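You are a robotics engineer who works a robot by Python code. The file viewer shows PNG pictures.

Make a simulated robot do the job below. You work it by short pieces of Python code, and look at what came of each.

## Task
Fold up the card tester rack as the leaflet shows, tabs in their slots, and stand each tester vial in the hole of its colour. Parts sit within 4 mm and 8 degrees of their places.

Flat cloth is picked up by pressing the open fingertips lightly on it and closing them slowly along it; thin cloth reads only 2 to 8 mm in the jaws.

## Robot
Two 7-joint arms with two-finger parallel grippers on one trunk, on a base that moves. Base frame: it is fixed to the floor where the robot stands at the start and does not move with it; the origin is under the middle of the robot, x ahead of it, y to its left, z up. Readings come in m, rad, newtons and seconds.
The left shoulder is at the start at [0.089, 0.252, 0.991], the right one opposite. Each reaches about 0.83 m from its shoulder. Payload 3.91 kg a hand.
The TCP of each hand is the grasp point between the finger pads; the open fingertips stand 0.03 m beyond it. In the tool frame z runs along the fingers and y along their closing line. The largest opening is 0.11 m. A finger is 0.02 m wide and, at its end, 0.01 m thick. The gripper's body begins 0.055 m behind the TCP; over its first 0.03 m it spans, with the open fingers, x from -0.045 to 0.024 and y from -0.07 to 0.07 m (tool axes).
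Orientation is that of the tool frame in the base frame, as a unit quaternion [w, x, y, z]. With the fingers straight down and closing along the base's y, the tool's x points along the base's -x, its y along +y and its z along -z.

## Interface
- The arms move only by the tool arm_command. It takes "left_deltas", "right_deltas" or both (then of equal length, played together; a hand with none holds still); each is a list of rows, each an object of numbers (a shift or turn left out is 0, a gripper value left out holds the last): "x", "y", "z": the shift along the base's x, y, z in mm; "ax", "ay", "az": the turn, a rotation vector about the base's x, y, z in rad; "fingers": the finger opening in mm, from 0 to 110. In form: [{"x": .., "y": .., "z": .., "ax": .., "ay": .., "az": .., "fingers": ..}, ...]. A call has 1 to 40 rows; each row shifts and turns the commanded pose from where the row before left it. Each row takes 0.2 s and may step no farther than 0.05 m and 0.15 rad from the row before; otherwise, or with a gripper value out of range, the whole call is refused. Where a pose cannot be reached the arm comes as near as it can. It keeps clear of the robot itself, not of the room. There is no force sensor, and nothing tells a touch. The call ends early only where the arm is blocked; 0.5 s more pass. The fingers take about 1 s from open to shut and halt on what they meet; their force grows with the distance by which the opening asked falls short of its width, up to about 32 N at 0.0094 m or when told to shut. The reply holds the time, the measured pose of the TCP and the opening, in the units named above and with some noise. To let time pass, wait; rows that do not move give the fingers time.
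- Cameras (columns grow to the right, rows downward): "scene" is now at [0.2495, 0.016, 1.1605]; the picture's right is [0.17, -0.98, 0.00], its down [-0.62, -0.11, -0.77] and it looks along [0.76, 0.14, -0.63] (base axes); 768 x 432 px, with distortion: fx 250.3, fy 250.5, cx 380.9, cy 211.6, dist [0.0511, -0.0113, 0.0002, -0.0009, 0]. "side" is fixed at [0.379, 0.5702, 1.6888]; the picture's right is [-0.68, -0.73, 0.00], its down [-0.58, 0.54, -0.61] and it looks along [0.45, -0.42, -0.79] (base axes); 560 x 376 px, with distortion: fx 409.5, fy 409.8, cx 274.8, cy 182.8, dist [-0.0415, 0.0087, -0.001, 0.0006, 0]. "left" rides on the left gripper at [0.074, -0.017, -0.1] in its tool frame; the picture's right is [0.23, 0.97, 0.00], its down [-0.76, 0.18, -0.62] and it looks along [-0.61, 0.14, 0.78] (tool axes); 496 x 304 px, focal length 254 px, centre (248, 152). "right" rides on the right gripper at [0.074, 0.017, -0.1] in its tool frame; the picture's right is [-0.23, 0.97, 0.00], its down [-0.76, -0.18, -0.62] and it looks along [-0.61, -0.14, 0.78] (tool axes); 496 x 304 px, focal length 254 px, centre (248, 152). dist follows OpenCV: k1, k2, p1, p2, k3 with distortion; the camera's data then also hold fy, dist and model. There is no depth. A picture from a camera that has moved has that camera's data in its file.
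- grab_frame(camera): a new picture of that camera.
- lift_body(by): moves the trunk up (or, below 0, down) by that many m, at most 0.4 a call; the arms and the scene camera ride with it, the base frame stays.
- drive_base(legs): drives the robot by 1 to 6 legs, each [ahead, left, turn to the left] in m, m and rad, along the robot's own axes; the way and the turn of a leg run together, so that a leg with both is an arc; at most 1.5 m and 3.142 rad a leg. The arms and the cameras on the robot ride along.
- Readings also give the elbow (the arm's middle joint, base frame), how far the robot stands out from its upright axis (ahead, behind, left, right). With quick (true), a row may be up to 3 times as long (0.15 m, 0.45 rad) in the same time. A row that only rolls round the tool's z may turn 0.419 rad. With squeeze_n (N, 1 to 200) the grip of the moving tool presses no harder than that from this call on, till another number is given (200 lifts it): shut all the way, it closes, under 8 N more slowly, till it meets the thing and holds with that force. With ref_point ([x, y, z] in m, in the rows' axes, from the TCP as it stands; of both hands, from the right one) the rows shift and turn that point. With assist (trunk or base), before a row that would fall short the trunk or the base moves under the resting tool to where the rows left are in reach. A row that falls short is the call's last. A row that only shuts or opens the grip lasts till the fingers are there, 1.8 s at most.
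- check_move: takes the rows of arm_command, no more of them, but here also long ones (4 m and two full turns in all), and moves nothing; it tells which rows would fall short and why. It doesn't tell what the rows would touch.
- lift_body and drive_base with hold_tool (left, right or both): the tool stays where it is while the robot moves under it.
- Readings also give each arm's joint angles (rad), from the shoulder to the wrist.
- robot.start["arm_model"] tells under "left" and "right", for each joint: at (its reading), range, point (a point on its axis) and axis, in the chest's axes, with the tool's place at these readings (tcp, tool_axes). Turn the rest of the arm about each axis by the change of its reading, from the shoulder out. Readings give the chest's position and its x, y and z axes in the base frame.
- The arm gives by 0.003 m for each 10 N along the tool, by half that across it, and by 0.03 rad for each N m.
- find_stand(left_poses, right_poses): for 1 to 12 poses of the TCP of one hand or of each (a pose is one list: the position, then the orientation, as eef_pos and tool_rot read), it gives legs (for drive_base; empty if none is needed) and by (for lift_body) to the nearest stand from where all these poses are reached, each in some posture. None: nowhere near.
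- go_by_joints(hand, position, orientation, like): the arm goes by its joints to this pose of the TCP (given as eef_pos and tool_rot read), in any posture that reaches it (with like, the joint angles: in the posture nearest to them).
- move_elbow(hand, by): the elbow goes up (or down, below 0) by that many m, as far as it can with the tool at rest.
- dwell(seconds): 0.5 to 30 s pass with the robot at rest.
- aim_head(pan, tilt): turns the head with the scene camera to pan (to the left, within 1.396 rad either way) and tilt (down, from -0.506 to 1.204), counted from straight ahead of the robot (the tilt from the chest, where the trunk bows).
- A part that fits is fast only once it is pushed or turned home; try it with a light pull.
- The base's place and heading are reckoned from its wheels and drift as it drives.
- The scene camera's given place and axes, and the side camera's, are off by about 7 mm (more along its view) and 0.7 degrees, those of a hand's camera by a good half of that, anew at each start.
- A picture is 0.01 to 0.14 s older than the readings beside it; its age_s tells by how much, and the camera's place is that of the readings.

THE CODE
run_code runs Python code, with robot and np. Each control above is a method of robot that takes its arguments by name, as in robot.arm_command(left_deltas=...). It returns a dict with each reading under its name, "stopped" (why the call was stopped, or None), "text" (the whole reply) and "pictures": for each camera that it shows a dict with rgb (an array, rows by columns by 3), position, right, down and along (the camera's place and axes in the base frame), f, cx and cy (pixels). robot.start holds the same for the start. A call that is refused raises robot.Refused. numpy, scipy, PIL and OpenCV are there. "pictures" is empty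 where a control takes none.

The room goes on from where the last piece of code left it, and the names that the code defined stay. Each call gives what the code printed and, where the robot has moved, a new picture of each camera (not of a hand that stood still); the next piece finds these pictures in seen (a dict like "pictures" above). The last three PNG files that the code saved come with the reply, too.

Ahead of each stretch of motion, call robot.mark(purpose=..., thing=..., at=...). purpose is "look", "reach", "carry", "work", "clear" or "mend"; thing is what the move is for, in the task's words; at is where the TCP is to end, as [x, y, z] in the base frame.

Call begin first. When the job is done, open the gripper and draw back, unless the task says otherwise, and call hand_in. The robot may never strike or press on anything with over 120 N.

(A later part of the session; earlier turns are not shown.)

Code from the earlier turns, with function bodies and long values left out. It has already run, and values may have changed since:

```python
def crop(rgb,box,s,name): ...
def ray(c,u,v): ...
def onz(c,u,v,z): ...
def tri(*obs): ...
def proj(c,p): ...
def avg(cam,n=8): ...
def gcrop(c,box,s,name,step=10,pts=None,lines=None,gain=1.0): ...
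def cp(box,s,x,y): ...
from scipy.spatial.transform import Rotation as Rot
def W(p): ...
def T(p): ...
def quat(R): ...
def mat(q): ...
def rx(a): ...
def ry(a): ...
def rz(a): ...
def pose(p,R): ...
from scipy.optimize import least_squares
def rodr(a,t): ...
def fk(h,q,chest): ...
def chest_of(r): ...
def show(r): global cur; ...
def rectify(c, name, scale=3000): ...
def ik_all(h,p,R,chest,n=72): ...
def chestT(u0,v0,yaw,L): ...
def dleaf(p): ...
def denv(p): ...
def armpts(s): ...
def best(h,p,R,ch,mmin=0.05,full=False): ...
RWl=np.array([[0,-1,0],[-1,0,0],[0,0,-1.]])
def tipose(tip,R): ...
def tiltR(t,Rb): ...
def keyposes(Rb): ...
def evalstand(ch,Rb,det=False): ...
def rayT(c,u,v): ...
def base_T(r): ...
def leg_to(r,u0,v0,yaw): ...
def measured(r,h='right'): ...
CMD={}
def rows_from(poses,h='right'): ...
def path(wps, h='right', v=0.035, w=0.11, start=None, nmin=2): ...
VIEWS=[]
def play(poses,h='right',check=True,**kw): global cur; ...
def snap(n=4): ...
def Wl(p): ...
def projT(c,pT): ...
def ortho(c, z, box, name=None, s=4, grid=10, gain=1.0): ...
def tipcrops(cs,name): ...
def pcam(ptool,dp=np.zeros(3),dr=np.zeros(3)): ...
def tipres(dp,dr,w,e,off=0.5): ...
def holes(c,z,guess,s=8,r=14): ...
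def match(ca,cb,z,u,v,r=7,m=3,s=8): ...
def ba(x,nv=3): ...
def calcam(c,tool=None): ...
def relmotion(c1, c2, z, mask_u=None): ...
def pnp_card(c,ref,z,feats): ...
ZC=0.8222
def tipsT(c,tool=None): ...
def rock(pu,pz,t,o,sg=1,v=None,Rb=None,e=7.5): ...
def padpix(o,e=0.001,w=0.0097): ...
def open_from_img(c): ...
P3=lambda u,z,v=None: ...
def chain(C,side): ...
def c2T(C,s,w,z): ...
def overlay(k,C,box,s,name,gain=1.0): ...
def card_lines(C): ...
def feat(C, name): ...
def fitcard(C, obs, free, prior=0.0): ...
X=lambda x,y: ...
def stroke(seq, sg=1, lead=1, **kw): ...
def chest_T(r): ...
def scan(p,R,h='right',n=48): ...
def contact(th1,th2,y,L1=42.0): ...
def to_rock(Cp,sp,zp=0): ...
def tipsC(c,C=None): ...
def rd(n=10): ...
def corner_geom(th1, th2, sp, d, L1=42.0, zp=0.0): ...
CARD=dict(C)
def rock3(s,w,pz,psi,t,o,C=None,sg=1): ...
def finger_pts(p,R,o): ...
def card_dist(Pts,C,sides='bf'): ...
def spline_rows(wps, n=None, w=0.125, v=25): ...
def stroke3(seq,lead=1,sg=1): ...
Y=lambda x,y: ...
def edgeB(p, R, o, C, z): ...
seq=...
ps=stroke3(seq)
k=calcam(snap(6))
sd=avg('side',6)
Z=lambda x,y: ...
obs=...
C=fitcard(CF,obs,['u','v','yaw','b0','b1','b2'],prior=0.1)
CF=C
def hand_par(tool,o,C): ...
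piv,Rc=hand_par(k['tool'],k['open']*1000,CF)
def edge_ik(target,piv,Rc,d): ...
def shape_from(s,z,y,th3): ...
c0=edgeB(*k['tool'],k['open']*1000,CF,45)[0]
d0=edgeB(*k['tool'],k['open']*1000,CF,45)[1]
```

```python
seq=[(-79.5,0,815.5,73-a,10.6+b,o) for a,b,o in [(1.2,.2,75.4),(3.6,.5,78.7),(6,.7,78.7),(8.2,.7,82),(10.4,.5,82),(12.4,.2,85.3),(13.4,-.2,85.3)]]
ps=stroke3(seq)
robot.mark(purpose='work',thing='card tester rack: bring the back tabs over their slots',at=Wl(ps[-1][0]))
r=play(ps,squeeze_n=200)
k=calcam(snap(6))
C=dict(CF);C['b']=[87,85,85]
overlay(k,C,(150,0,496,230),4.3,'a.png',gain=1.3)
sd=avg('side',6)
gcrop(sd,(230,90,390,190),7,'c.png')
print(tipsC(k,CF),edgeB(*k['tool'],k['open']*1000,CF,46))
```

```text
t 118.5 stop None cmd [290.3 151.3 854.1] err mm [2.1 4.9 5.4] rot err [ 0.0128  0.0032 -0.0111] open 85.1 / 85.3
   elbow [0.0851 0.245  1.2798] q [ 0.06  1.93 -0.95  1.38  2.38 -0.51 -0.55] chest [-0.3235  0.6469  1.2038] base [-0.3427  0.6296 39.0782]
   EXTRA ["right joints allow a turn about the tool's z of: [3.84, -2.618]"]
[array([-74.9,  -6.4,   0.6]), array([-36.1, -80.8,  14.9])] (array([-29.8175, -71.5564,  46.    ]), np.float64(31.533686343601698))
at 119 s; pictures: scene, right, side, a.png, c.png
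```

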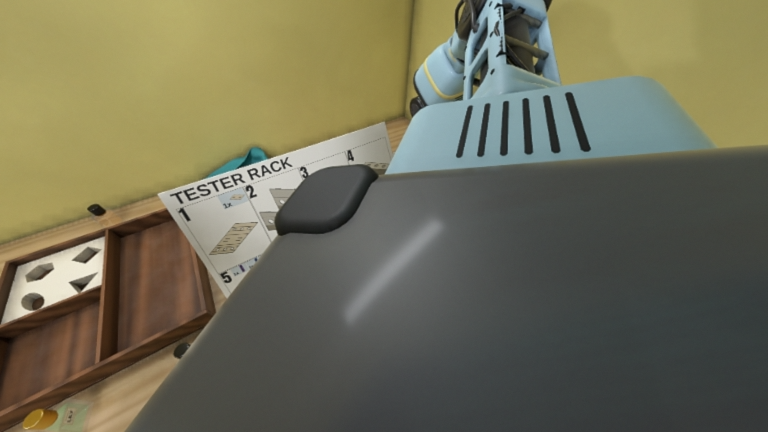

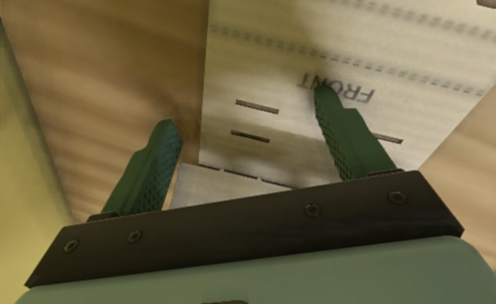

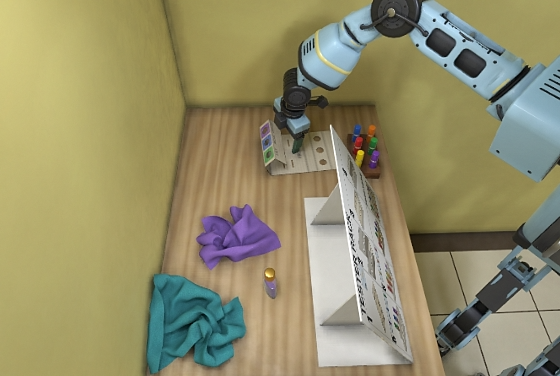

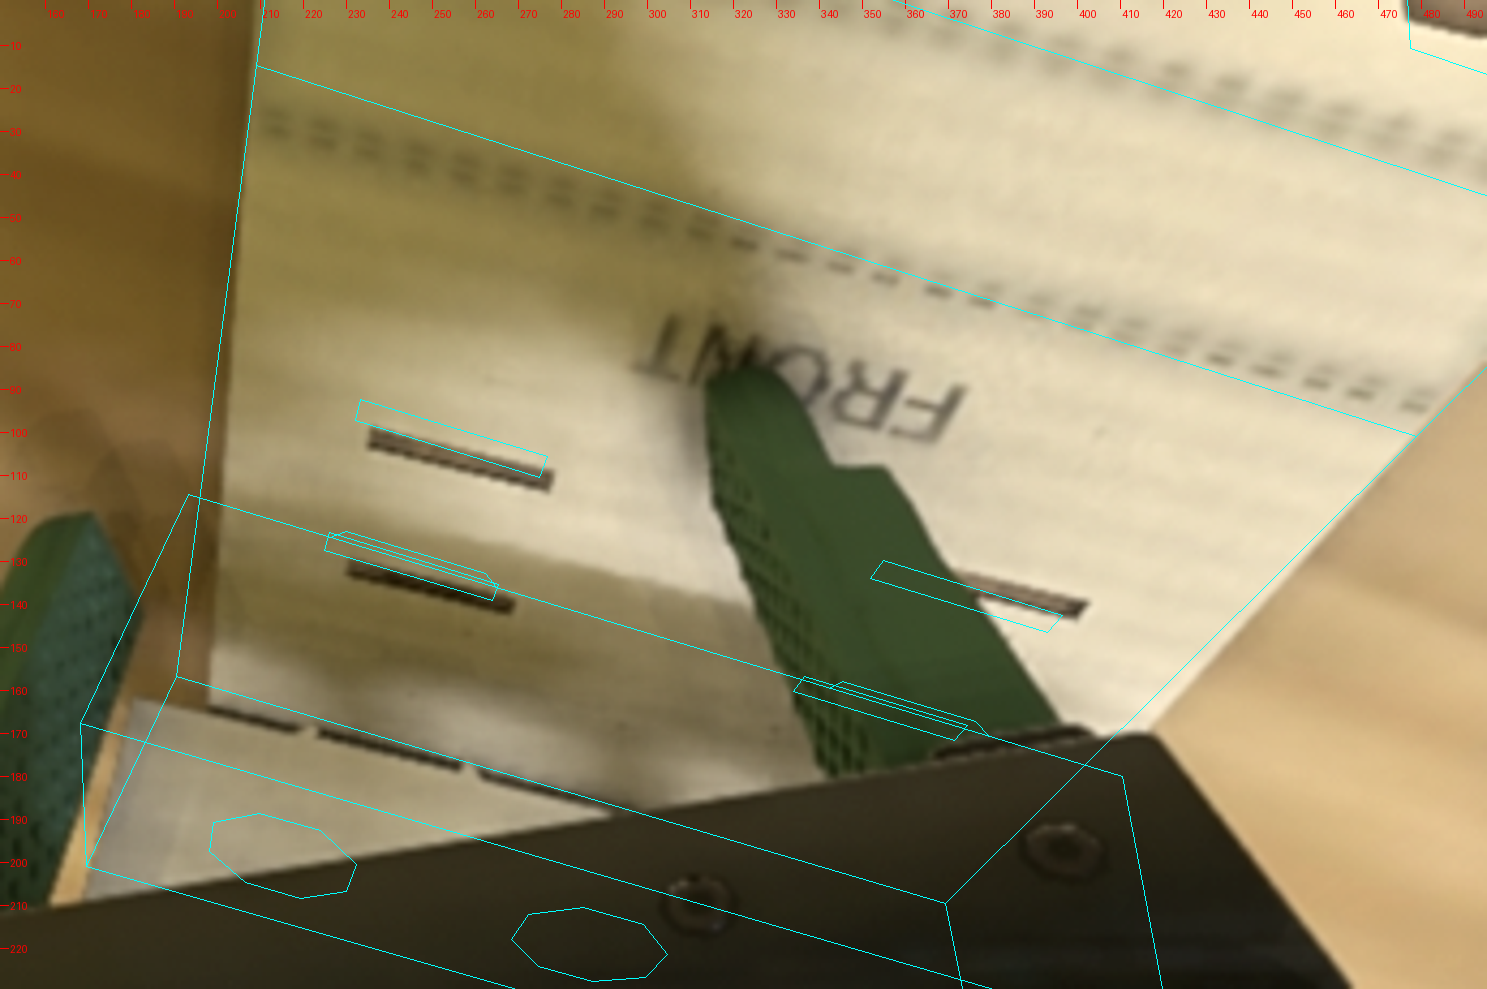

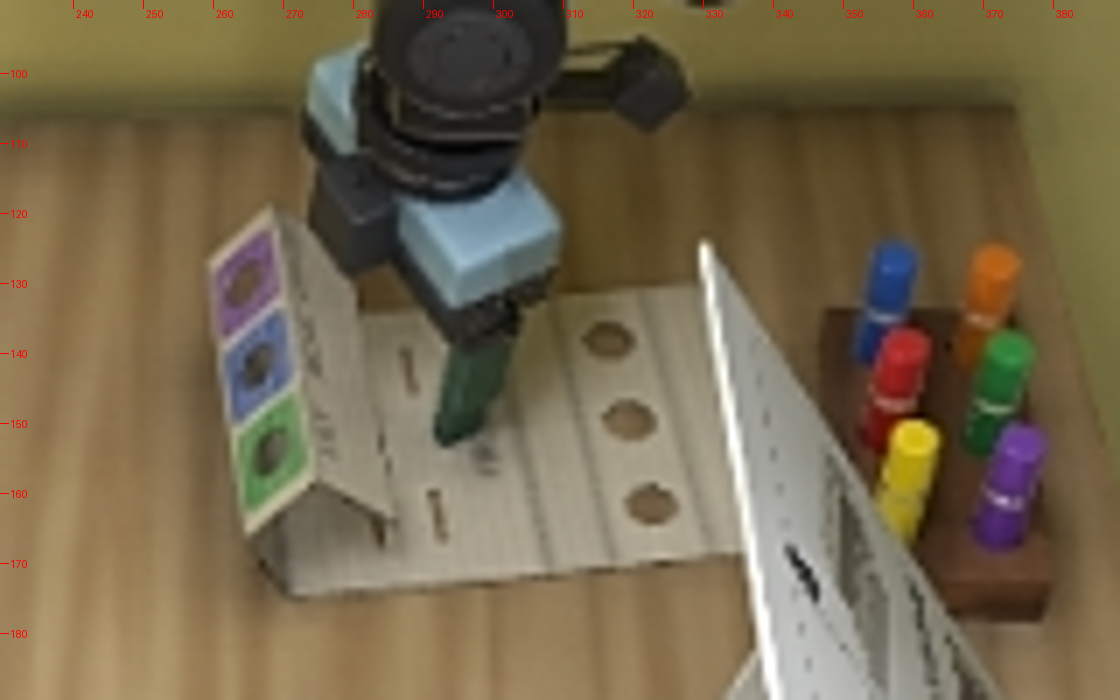

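```python
sd=avg('side',20)
obs=[(k,('b','slot',-53.7),Z(349,567)),(k,('b','slot',-25.7),Z(513,606)),(k,('f','slot',-53.7),Z(370,437)),(k,('f','slot',-25.7),Z(551,482)),(k,('f','slot',53.7),Z(1083,609)),(k,('b',3,-74.7),Z(135,698))]
C=fitcard(CF,obs[:5],['u','v','yaw'])
S=lambda x,y:(230+x/7-0.5,90+y/7-0.5)
# side camera: take out its offset using the base's corners
pb=projT(sd,feat(C,('b',0,74.7)))[0]; off=np.array(S(292,597))-pb; print('side offset',off, np.array(S(651,503))-projT(sd,feat(C,('f','hole',45.8)))[0])
obs2=obs+[(sd,('b',1,74.7),np.array(S(247,535))-off),(sd,('b',2,74.7),np.array(S(315,480))-off),(sd,('b',3,74.7),np.array(S(394,519))-off),(sd,('b',1,-74.7),np.array(S(208,261))-off),(sd,('b',2,-74.7),np.array(S(270,205))-off)]
C['b']=[65,65,85]
C=fitcard(C,obs2,['u','v','yaw','b0','b1','b2'])
overlay(k,C,(150,0,496,230),4.3,'a.png',gain=1.3)
gcrop(sd,(250,110,330,185),12,'c.png',lines=[projT(sd,l)+off for l in card_lines(C)],gain=1.2)
print(chain(C,'b')[0], tipsC(k,C))
```

```text
fit {'u': np.float64(348.4), 'v': np.float64(204.2), 'yaw': np.float64(6.2)} res [-0.7 -0.1  0.5  0.4 -0.6 -0.1  0.6 -0.1  0.1  0.1]
side offset [ 0.3873 -0.318 ] [-0.1005  0.1453]
fit {'u': np.float64(348.5), 'v': np.float64(204.1), 'yaw': np.float64(6.1), 'b0': np.float64(67.5), 'b1': np.float64(65.1), 'b2': np.float64(92.8)} res [-0.6 -0.2  0.5  0.3 -0.5 -0.1  0.7 -0.1  0.1  0.3 -0.2 -0.1  0.2  0.3  0.5 -0.2  0.   0.4 -0.7 -0.1 -0.5 -0.5]
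[[  0.       0.    ]
 [ 16.0836  38.7984]
 [-10.6217  67.903 ]
 [-39.569   38.5859]] [array([-75.5,  -7.8,   0.6]), array([-41.9, -84.7,  14.9])]
at 119 s; pictures: a.png, c.png
```

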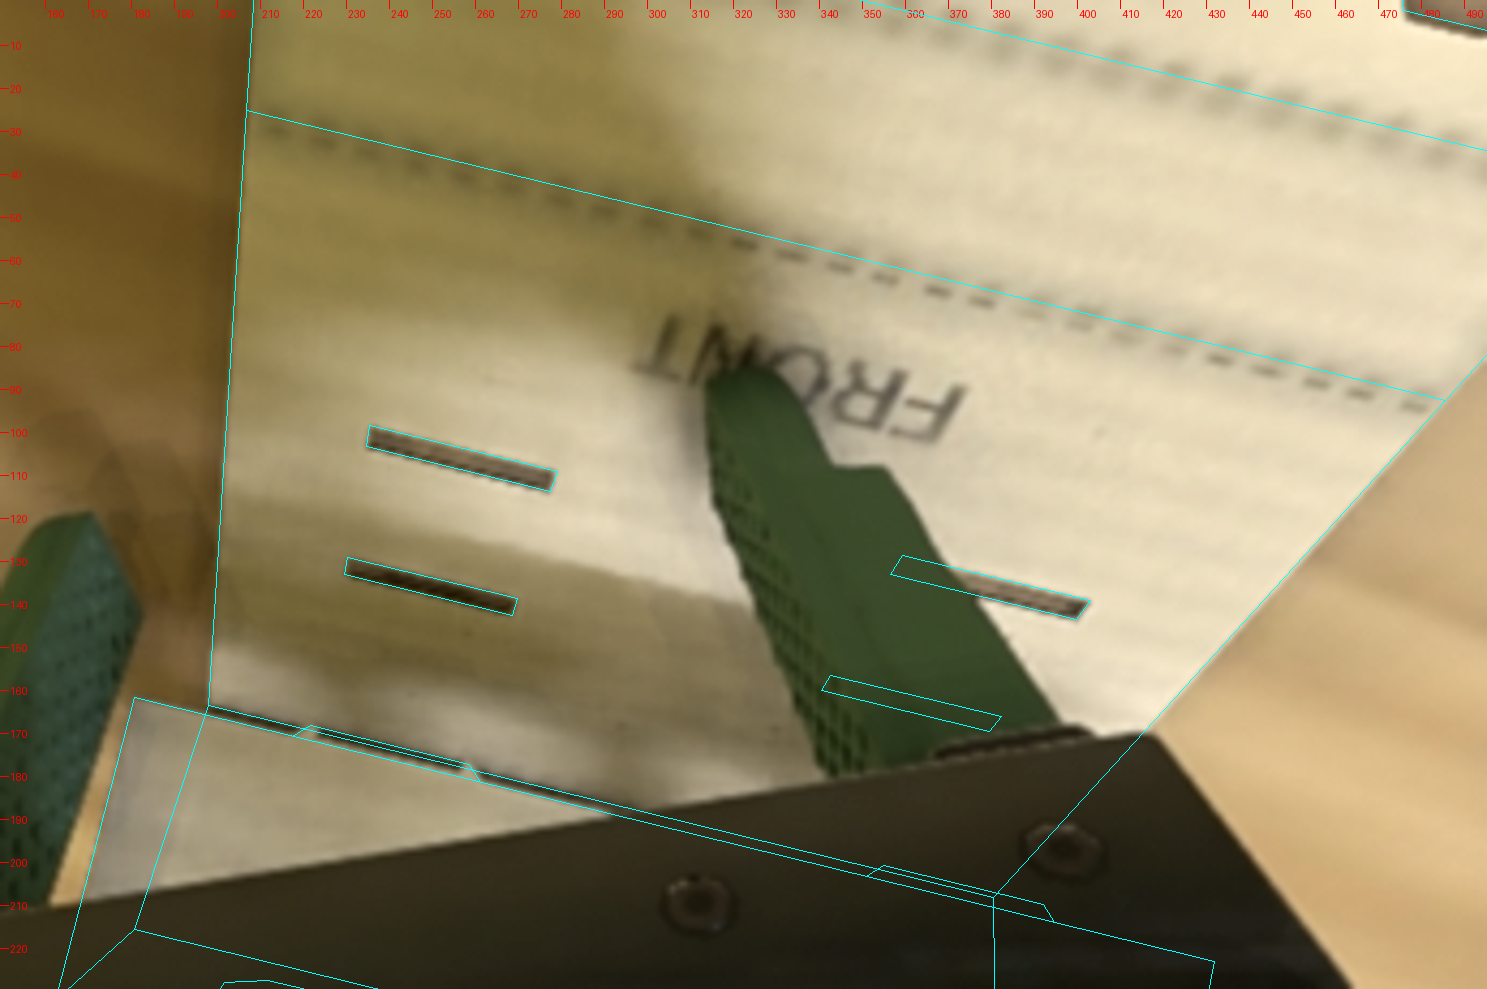

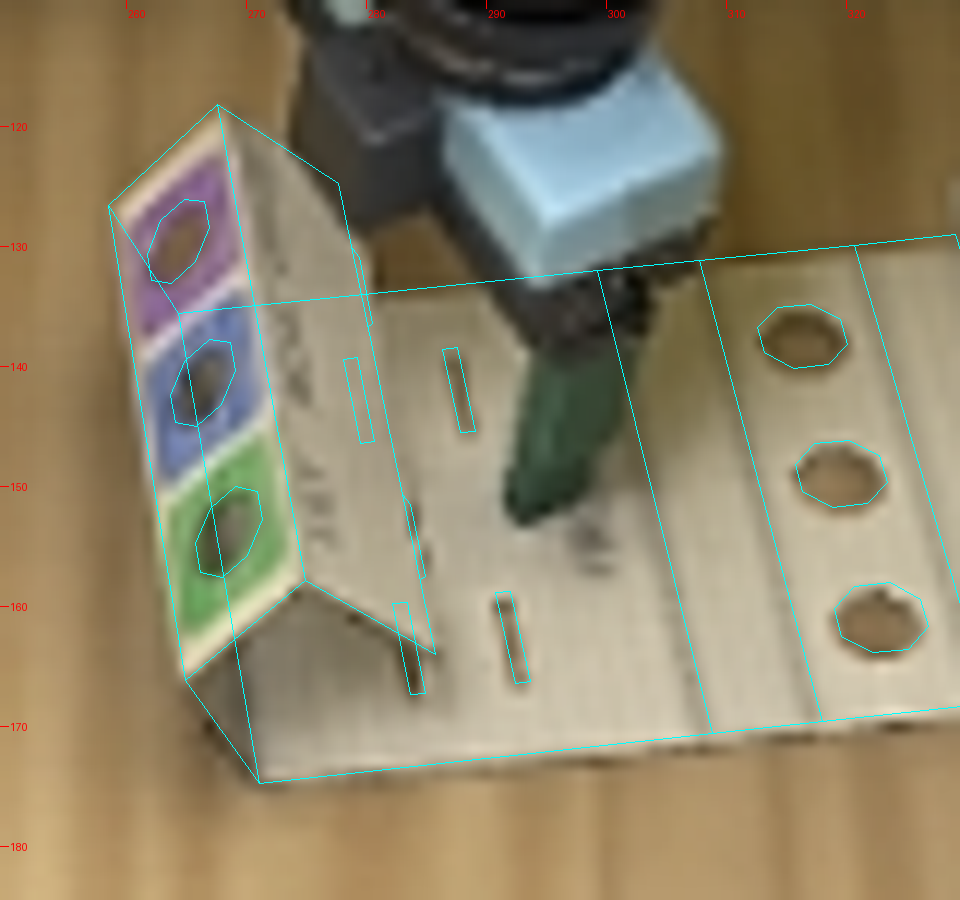

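```python
CARD=dict(C)
def rock3(s,w,pz,psi,t,o,C=None,sg=1):
    C=CARD if C is None else C
    q=c2T(C,s,w,0)*1000
    return rock(q[0],pz,t,o,sg,v=q[1]/1000,Rb=rz(C['yaw']-psi)@RWl)
def cmd_par(C=None,sg=1):
    # present command as (s,w,pz,psi,t,o)
    p,R,o=CMD['right']
    f=lambda x:np.concatenate([(rock3(*x,o,C=C,sg=sg)[0]-p)*1000,100*Rot.from_matrix(rock3(*x,o,C=C,sg=sg)[1]@R.T).as_rotvec()])
    s=least_squares(f,[-70,0,820,10,10]); return list(s.x)+[o]
x0=cmd_par(); print(np.round(x0,1))
wps=[x0,(x0[0],x0[1],828,x0[3],12,85.3),(-82,-5,848,62,20,90),(-82,-10,860,50,28,98),(-80,-16,860,30,30.5,102),(-77,-21,846,11,31.3,102),(-75.3,-23,830,2,31.8,100),(-75,-23,818,0,32.2,96)]
seq=[list(x) for x in spline_rows(wps,v=20)]
y_=16
for a in (0,0.14,0.29,0.44,0.58,0.72,0.85):
    th1=67.5+24.5*min(a*1.05,1); th2=65+23*a
    t,o=to_rock(contact(th1,th2,y_),-75); D=dict(CARD);D['b']=[th1,th2,92.8]
    print(round(th1,1),round(th2,1),round(t,1),round(o,1),np.round(chain(D,'b')[0][3],1))
for x in seq:
    p,R=rock3(*x); A,B=finger_pts(p,R,x[5]); print(np.round(x,1),round(card_dist(A,CARD),1),round(card_dist(B,CARD),1))
```

```text
[-81.5  -6.3 815.5  65.7  10.4  85.3]
67.5 65 32.4 89.2 [-39.6  38.6]
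71.1 68.2 33.6 85.7 [-41.6  33. ]
75.0 71.7 34.7 81.9 [-43.   26.8]
78.8 75.1 35.6 78.1 [-43.6  20.7]
82.4 78.3 36.4 74.5 [-43.4  15.1]
86.0 81.6 36.9 70.9 [-42.5   9.8]
89.4 84.5 37.3 67.6 [-41.2   5.1]
[-81.5  -6.3 822.4  65.7  11.1  85.3] 31.8 5.9
[-81.6  -6.  835.1  65.2  14.   86. ] 31.4 7.2
[-82.   -5.  847.9  62.   19.9  90. ] 30.7 9.4
[-82.   -6.6 855.5  57.3  24.4  94. ] 29.5 14.2
[-82.   -9.5 859.9  51.2  27.7  97.6] 29.7 18.4
[-81.8 -11.7 860.   45.   29.   99.6] 29.7 20.9
[-81.1 -13.6 860.   38.4  29.8 101.1] 29.4 23.1
[-80.2 -15.5 860.   31.6  30.4 102. ] 29.1 25.0
[-79.3 -17.4 858.7  25.   30.8 102. ] 28.8 26.6
[-78.3 -19.1 853.8  18.4  31.  102. ] 28.7 26.2
[-77.1 -20.8 846.9  11.8  31.3 102. ] 30.0 25.3
[-75.8 -22.6 836.8   4.7  31.6 101.1] 34.4 20.8
[-75.1 -23.  825.2   0.9  32.   98.7] 40.5 12.0
[-75.  -23.  818.   -0.   32.2  96. ] 44.4 4.7
at 119 s; pictures: none, as the robot has not moved
```

```python
seq2=seq[:-1]+[[-75,-23,819,0,31.7,95.5]]+[[-75,-23,818,0,t-0.7,o+0.3] for t,o in [(32.3,92),(32.5,88.7),(33.6,85.3),(34.7,81.7),(35.6,78.1),(36.4,74.5),(36.9,70.9)]]
ps=stroke3(seq2); print([None if x[2] is None else round(x[2],1) for x in ps])
robot.mark(purpose='work',thing='card tester rack: press the back top down, tabs towards their slots',at=Wl(ps[-1][0]))
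r=play(ps,squeeze_n=18)
k=calcam(snap(6))
C=dict(CARD);C['b']=[86,81.6,92.8]
overlay(k,C,(90,0,496,210),3.7,'a.png',gain=1.3)
sd=avg('side',6)
gcrop(sd,(230,90,390,190),7,'c.png')
print(tipsC(k,CARD))
```

```text
[None, None, None, 90.0, 94.0, 97.6, None, 101.1, None, None, None, None, None, None, 95.5, 92.3, 89.0, 85.6, 82.0, 78.4, 74.8, 71.2]
t 123.0 stop None cmd [293.3 175.1 867.8] err mm [0.  3.6 3.9] rot err [-0.0064 -0.0019  0.0006] open 70.3 / 71.2
   elbow [0.1201 0.2945 1.2995] q [-0.33  2.1  -1.08  1.66  1.9   0.65 -0.91] chest [-0.3241  0.6474  1.2018] base [-0.3426  0.6295 39.0782]
   EXTRA ["right joints allow a turn about the tool's z of: [5.411, -2.443]"]
[array([-68.1, -19.7,   4.5]), array([-11.5, -19.4,  46.1])]
at 123 s; pictures: scene, right, side, a.png, c.png
```

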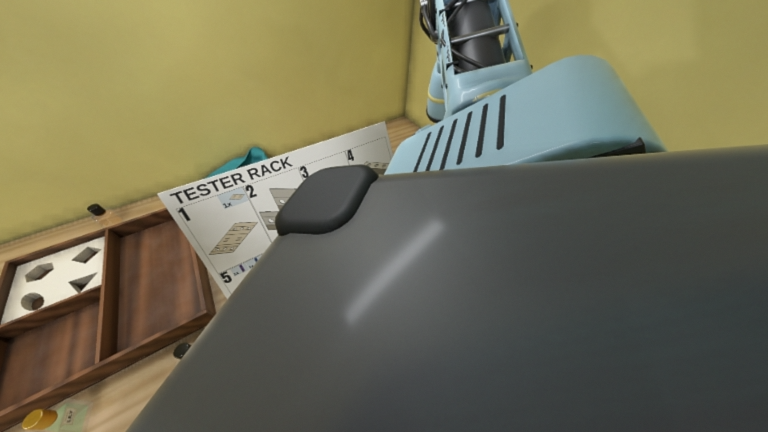

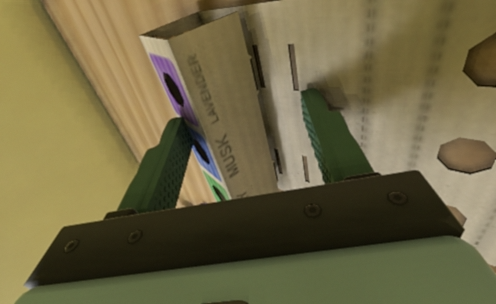

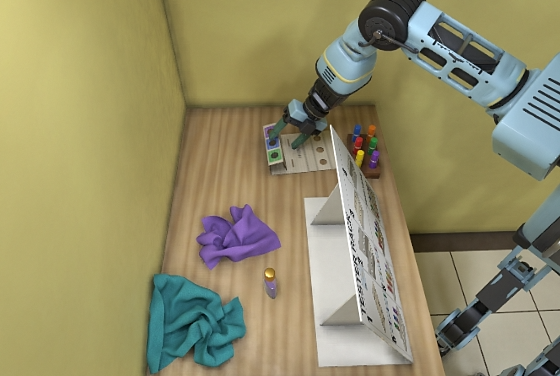

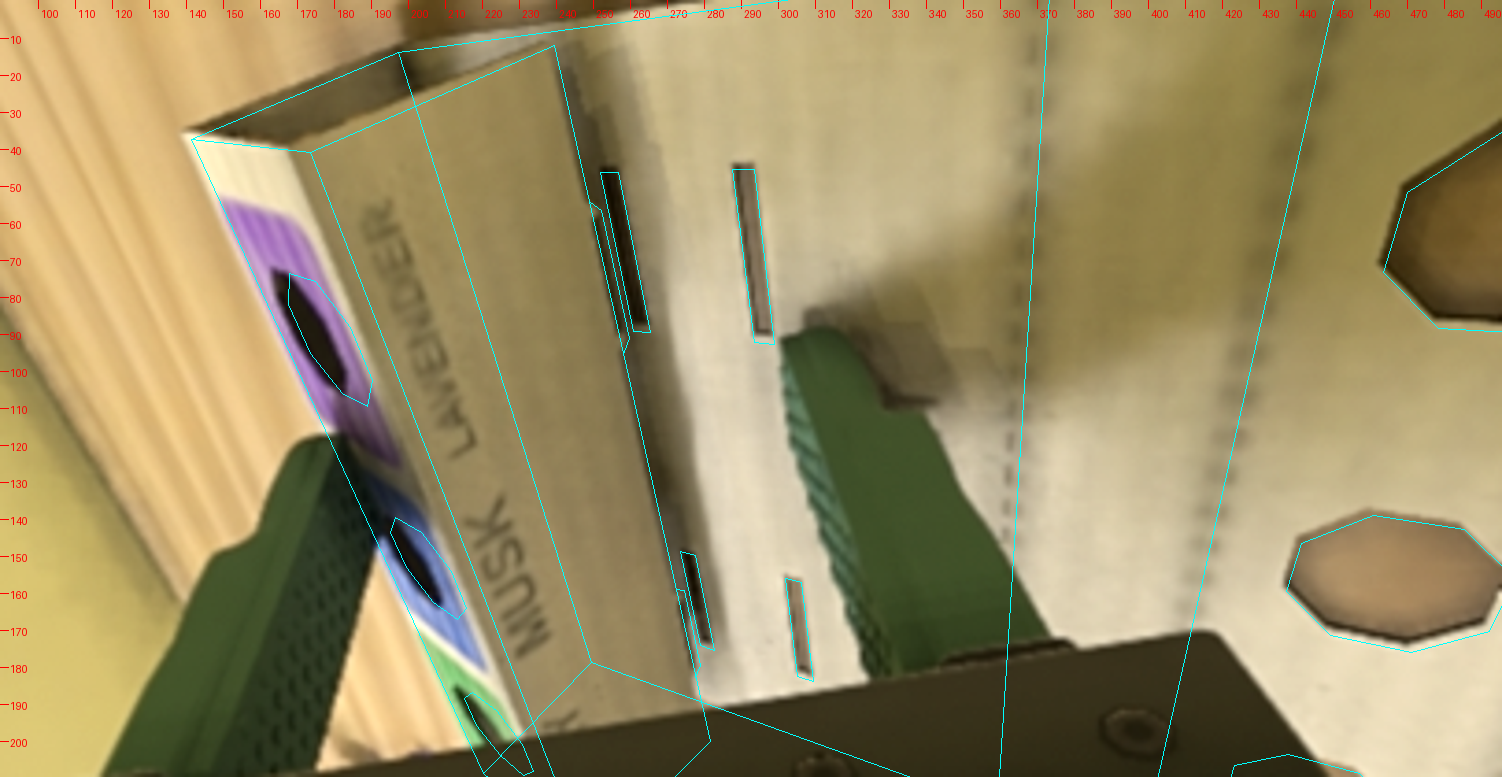

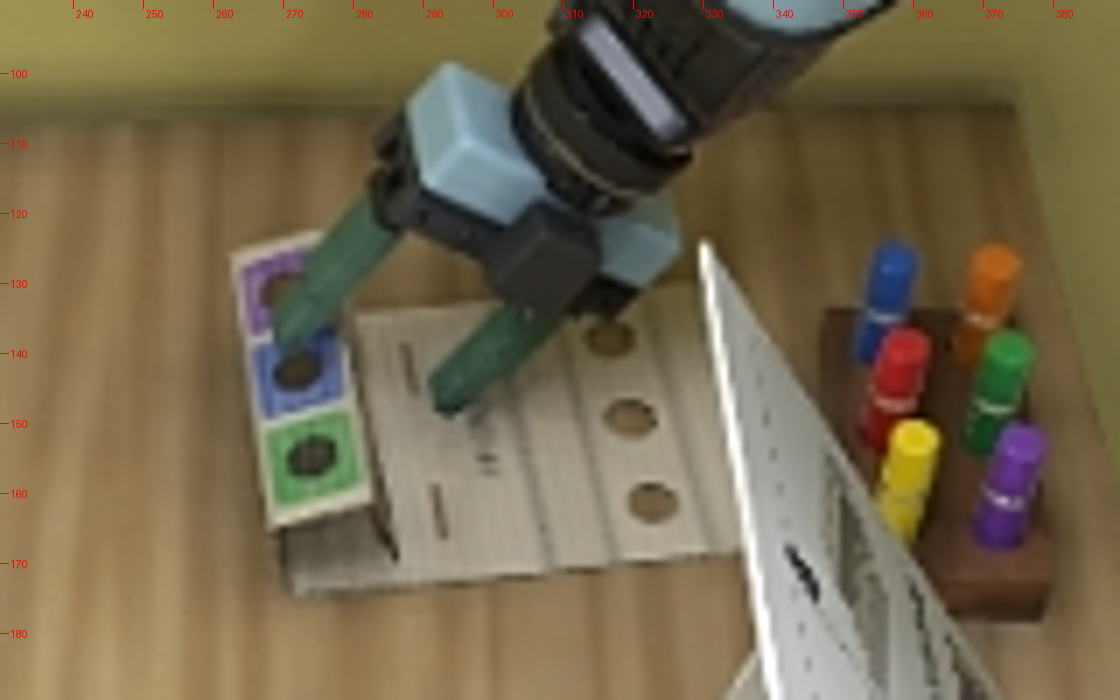

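```python
k=calcam(snap(12))
obs=[(k,('b','slot',-53.7),X(609,167)),(k,('b','slot',-25.7),X(641,325)),(k,('f','slot',-53.7),X(743,163)),(k,('f','slot',-25.7),X(763,336)),(k,('f','slot',25.7),X(793,577)),(k,('f','slot',53.7),X(804,675)),
(k,('b',1,-74.7),X(183,130)),(k,('b',2,-74.7),X(290,147)),(k,('b',3,-74.7),X(552,44)),(k,('b','hole',-45.8),X(309,331)),(k,('b','hole',0),X(415,568))]
C=fitcard(C,obs,['u','v','yaw','b0','b1','b2'])
overlay(k,C,(130,0,320,200),5.5,'a.png',gain=1.5)
gcrop(k,(220,0,320,200),6,'b.png',gain=2.0)
print(chain(C,'b')[0], tipsC(k,C))
```

```text
fit {'u': np.float64(348.7), 'v': np.float64(202.9), 'yaw': np.float64(5.8), 'b0': np.float64(83.2), 'b1': np.float64(82.2), 'b2': np.float64(89.9)} res [-0.2 -0.4 -0.   0.3  0.1 -0.   0.3  0.7 -0.3 -0.1 -0.1  0.1 -0.3  0.2 -0.8  0.2 -0.  -0.9  1.6  1.  -0.2 -1.2]
[[  0.       0.    ]
 [  5.0074  41.7004]
 [-33.2111  51.68  ]
 [-43.68    11.8322]] [array([-68.2, -18.8,   4.5]), array([-11.5, -18.2,  46.1])]
at 123 s; pictures: a.png, b.png
```

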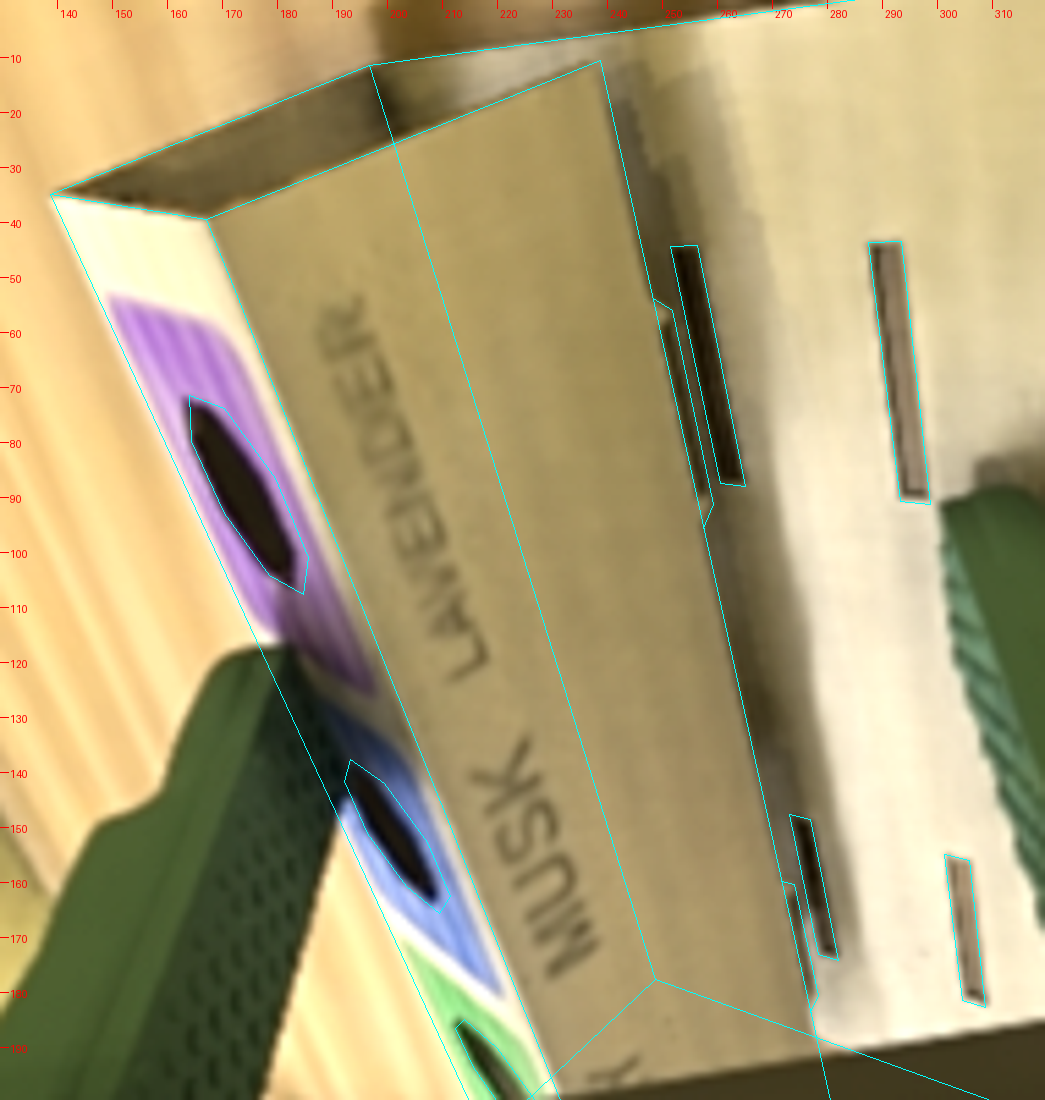

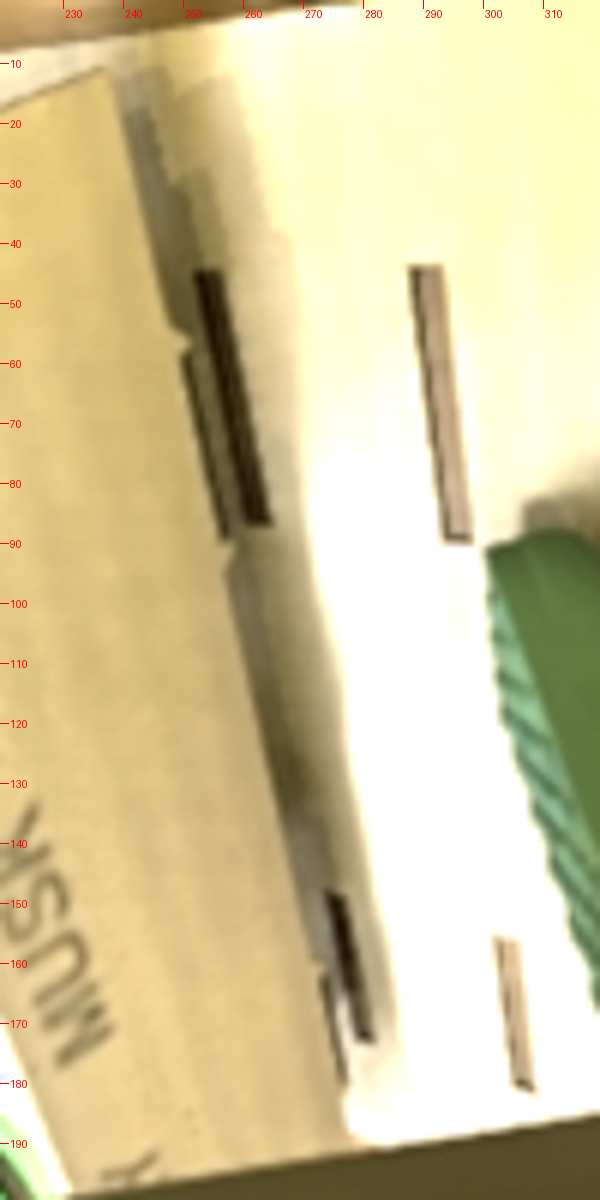

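```python
CF=C
seq=[[-75,-23,818,0,36.15,67.8],[-75,-23,818,0,36.1,64.4]]
ps=stroke3(seq)
robot.mark(purpose='work',thing='card tester rack: back tabs into their slots',at=Wl(ps[-1][0]))
r=play(ps,squeeze_n=12)
k=calcam(snap(10))
C=dict(CF);C['b']=[90,91,90]
overlay(k,C,(130,0,320,200),5.5,'a.png',gain=1.5)
gcrop(k,(220,0,320,200),6,'b.png',gain=1.8)
sd=avg('side',6)
gcrop(sd,(230,90,390,190),7,'c.png')
print(tipsC(k,CF))
```

```text
t 123.9 stop None cmd [290.7 174.8 865.7] err mm [2.5 3.3 4.5] rot err [-0.0047 -0.0008 -0.0008] open 66.2 / 64.4
   elbow [0.1204 0.2926 1.2969] q [-0.33  2.1  -1.08  1.66  1.89  0.66 -0.91] chest [-0.324   0.6473  1.2018] base [-0.3426  0.6295 39.0782]
   EXTRA ["right joints allow a turn about the tool's z of: [5.411, -2.443]"]
[array([-66.9, -19.2,   4.3]), array([-13.4, -18.8,  43.3])]
at 124 s; pictures: scene, right, side, a.png, b.png, c.png
```

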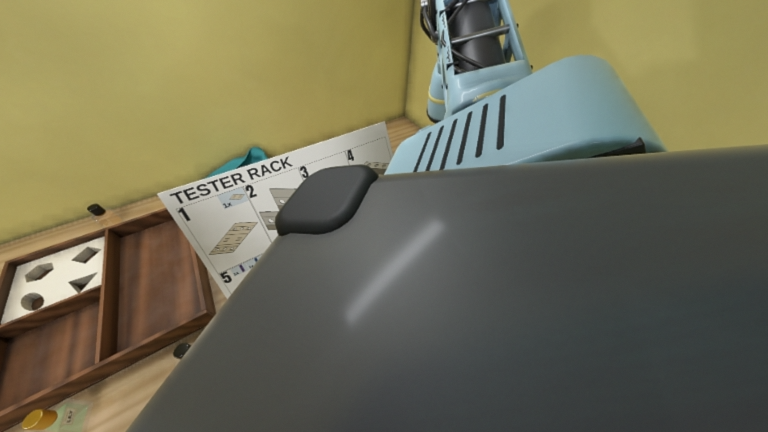

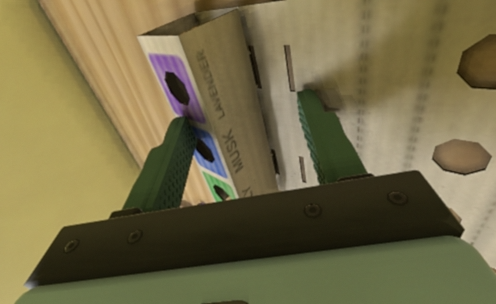

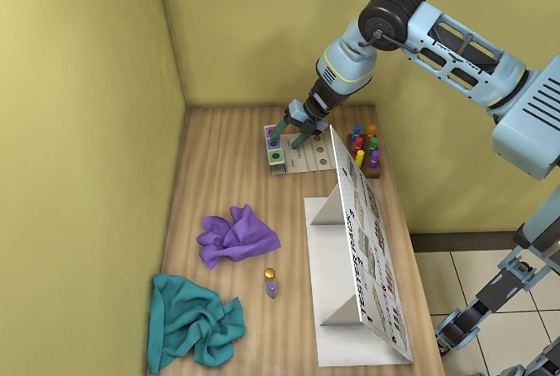

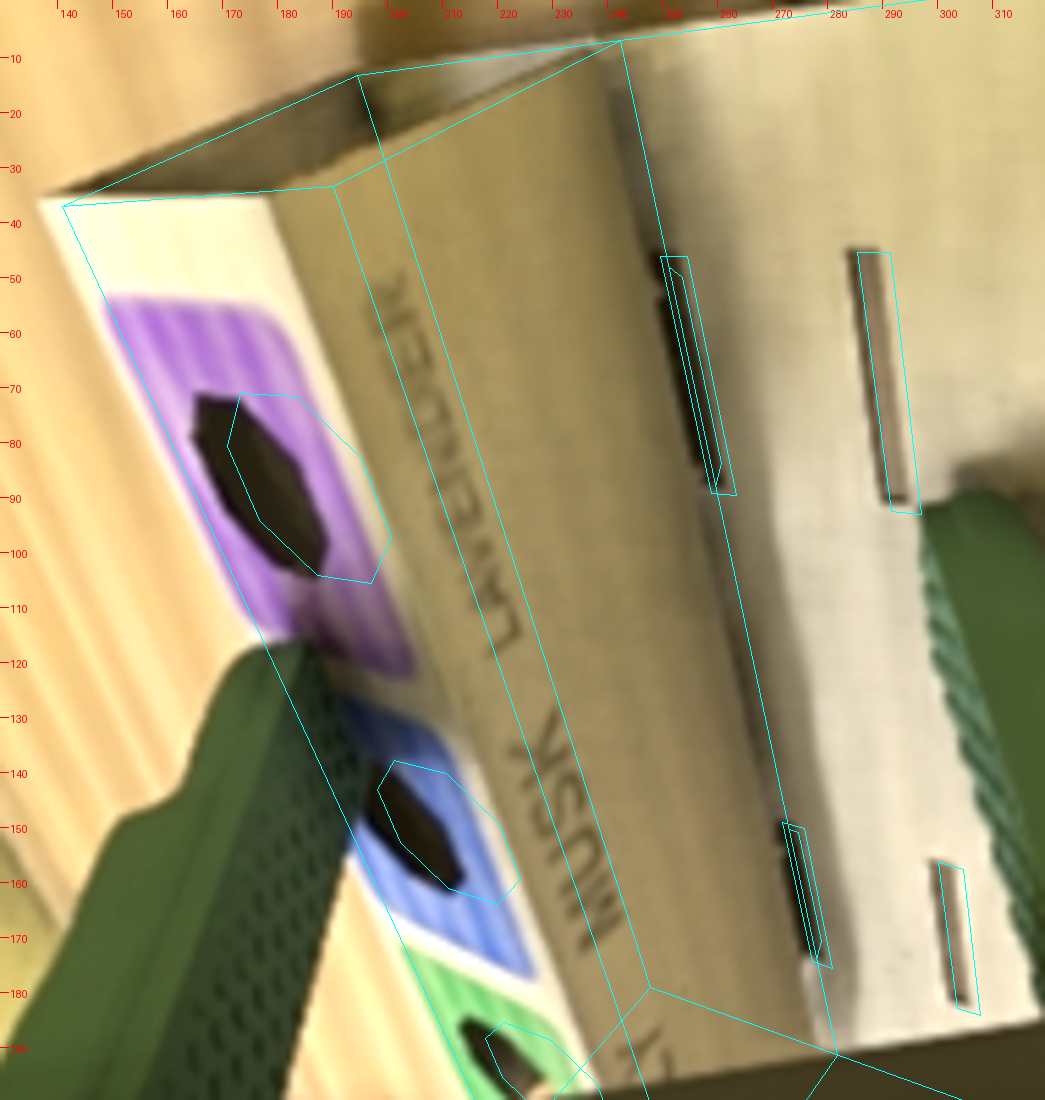

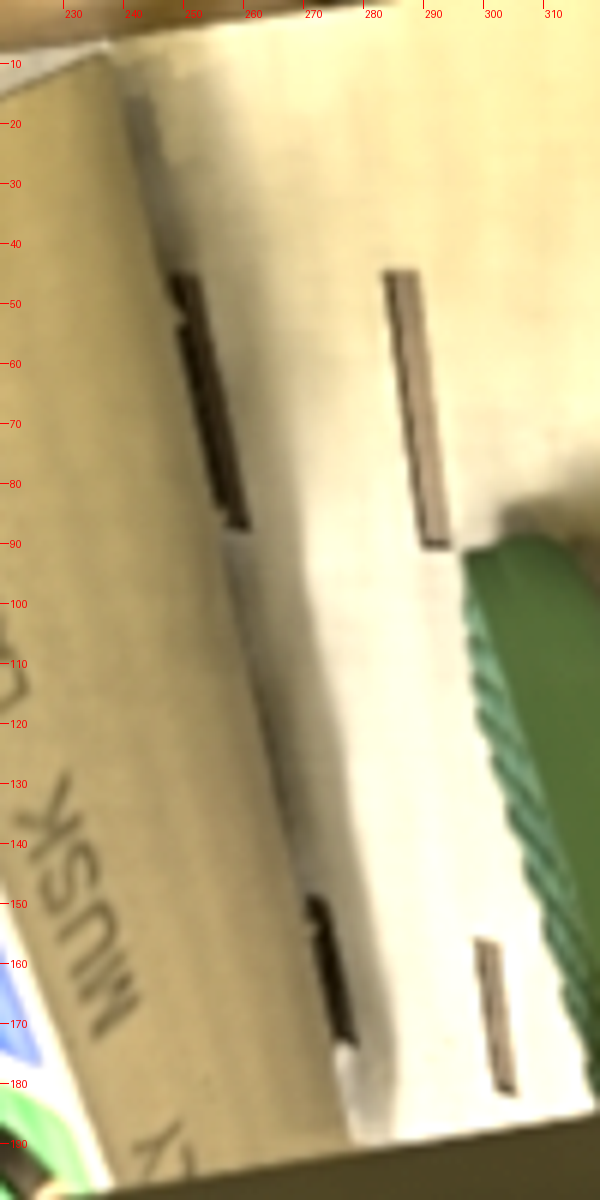

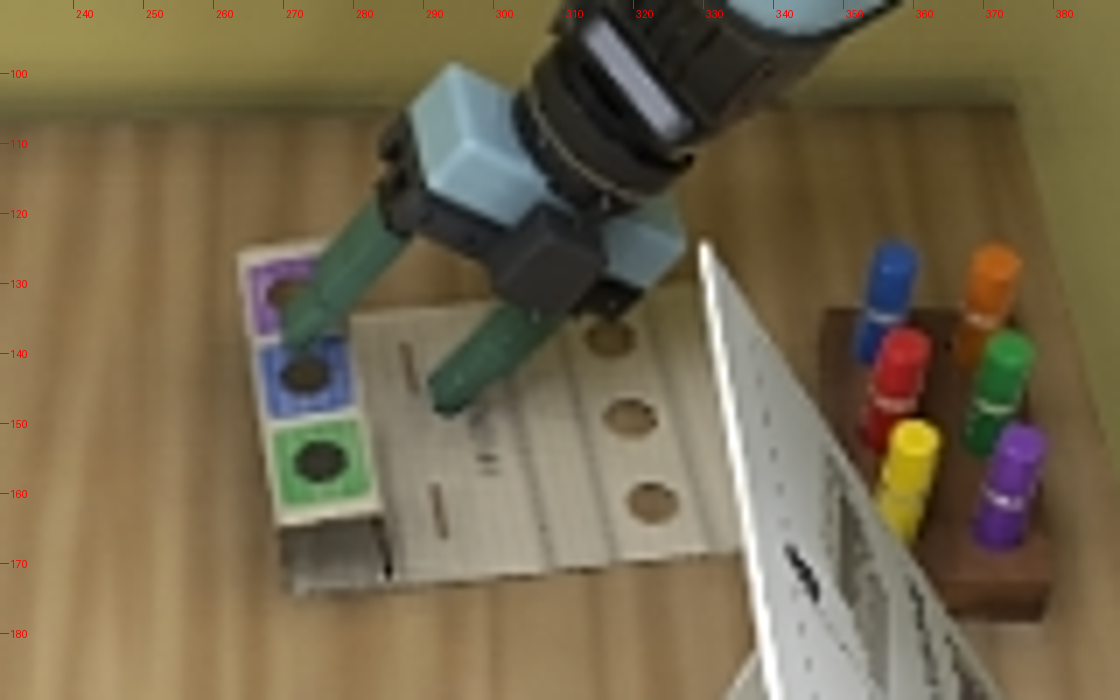

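```python
g=robot.grab_frame(camera='right'); print(g['text'][:600]); print({a:b for a,b in g['pictures']['right'].items() if a!='rgb'})
k=calcam(snap(12)); print(VIEWS[-1]['position'],VIEWS[-2]['position'])
X2=lambda x,y:(130+x/5.5-0.5,y/5.5-0.5)
obs=[(k,('b','slot',-53.7),X2(665,250)),(k,('b','slot',-25.7),X2(711,486)),(k,('f','slot',-53.7),X2(863,249)),(k,('f','slot',-25.7),X2(894,502)),(k,('f','slot',25.7),X2(942,860)),(k,('f','slot',53.7),X2(960,1005)),
(k,('b',1,-74.7),X2(40,196)),(k,('b',2,-74.7),X2(268,195)),(k,('b',3,-74.7),X2(591,48)),(k,('b','hole',-45.8),X2(261,484)),(k,('b','hole',0),X2(412,826))]
C=fitcard(C,obs,['u','v','yaw','b0','b1','b2'])
overlay(k,C,(130,0,320,200),5.5,'a.png',gain=1.5)
gcrop(k,(230,30,280,100),14,'b.png',gain=2.5)
print(chain(C,'b')[0], tipsC(k,C))
```

```text
taken
{'position': array([ 0.9638, -0.1019,  0.9421]), 'right': array([-0.6308, -0.5211, -0.5748]), 'down': array([-0.7568,  0.25  ,  0.6038]), 'along': array([-0.171 ,  0.8161, -0.5522]), 'f': 253.9, 'cx': 248.0, 'cy': 152.0, 'age_s': 0.082}
[ 0.9638 -0.1019  0.9421] [ 0.9638 -0.1019  0.9421]
fit {'u': np.float64(350.2), 'v': np.float64(202.0), 'yaw': np.float64(5.5), 'b0': np.float64(85.9), 'b1': np.float64(89.9), 'b2': np.float64(90.7)} res [-0.2 -0.1  0.5  0.3  0.  -0.5  0.3  0.8 -0.4 -0.1 -0.4  0.1 -0.7  0.2 -0.3 -0.2 -0.1 -0.8  0.9  0.7 -0.3  0.5]
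[[  0.       0.    ]
 [  3.0352  41.8902]
 [-36.3541  44.8453]
 [-38.9615   3.7279]] [array([-68.2, -18.6,   4.3]), array([-14.7, -17.9,  43.3])]
at 124 s; pictures: a.png, b.png
```

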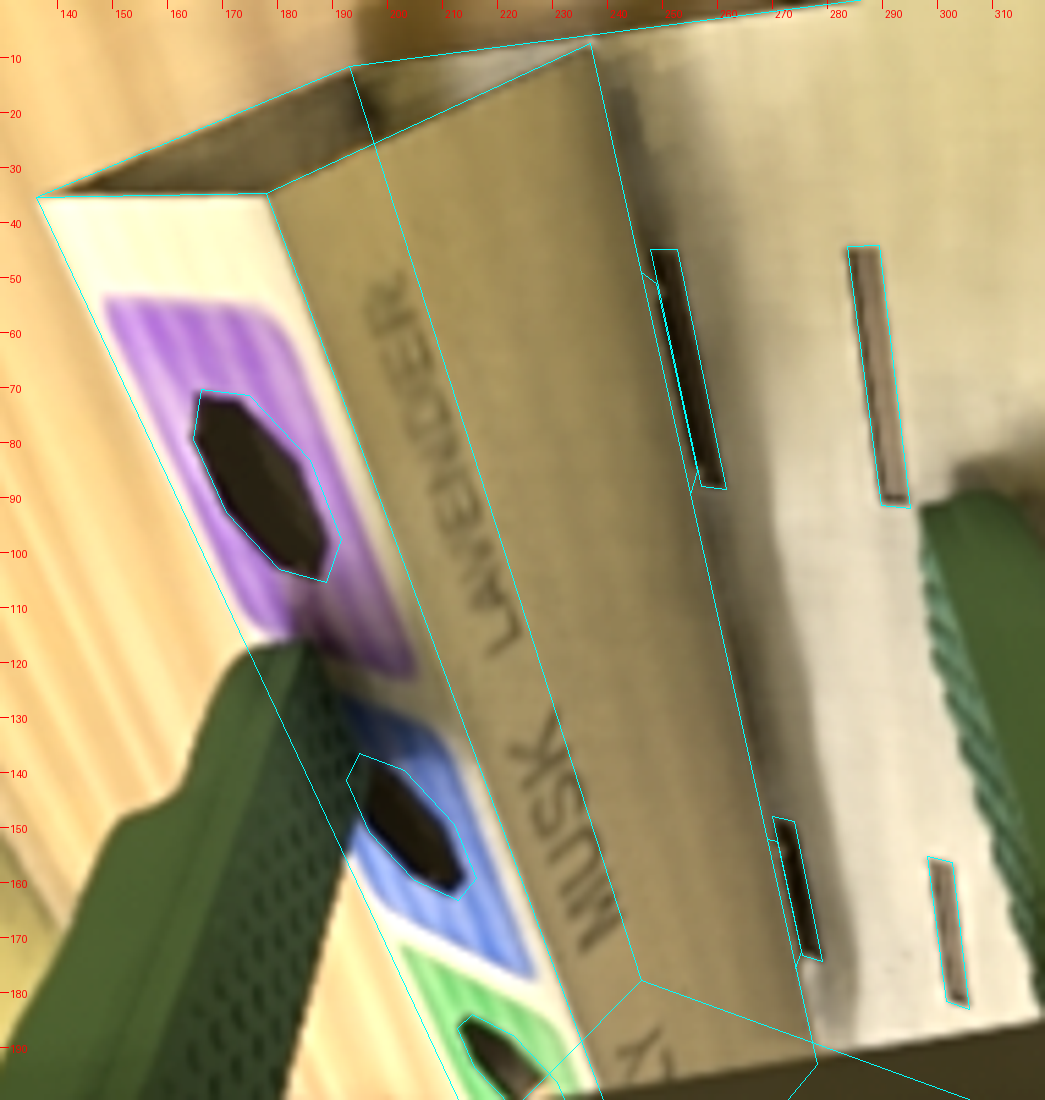

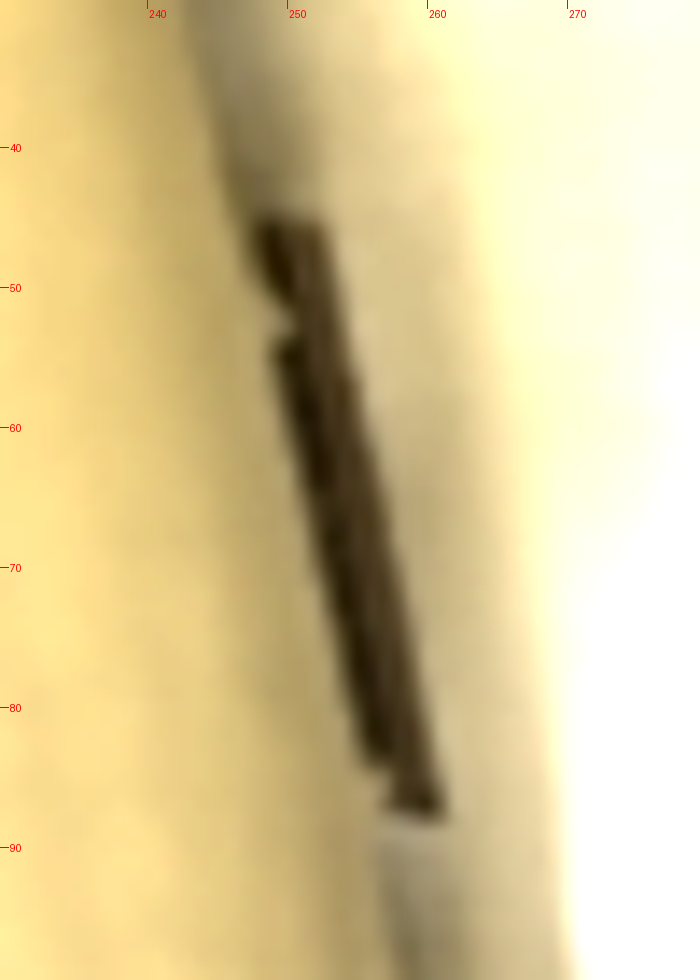

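```python
CF=C
seq=[[-75,-23,818,0,37.1,64.4],[-75,-23,818,0,37.8,64.4]]
ps=stroke3(seq)
robot.mark(purpose='work',thing='card tester rack: back tabs into their slots',at=Wl(ps[-1][0]))
r=play(ps,squeeze_n=12)
k=calcam(snap(10))
overlay(k,C,(130,0,320,200),5.5,'a.png',gain=1.5)
gcrop(k,(230,30,280,100),14,'b.png',gain=2.5)
print(tipsC(k,CF))
```

```text
t 124.6 stop None cmd [289.3 174.7 866. ] err mm [0.1 1.4 4.5] rot err [-0.0028  0.0012 -0.0007] open 63.7 / 64.4
   elbow [0.1198 0.2903 1.2937] q [-0.32  2.09 -1.09  1.67  1.94  0.69 -0.96] chest [-0.3243  0.6475  1.2018] base [-0.3427  0.6296 39.0782]
   EXTRA ["right joints allow a turn about the tool's z of: [5.411, -2.443]"]
[array([-69.9, -20.2,   5.1]), array([-19.5, -19.6,  44.1])]
at 125 s; pictures: scene, side, a.png, b.png
```

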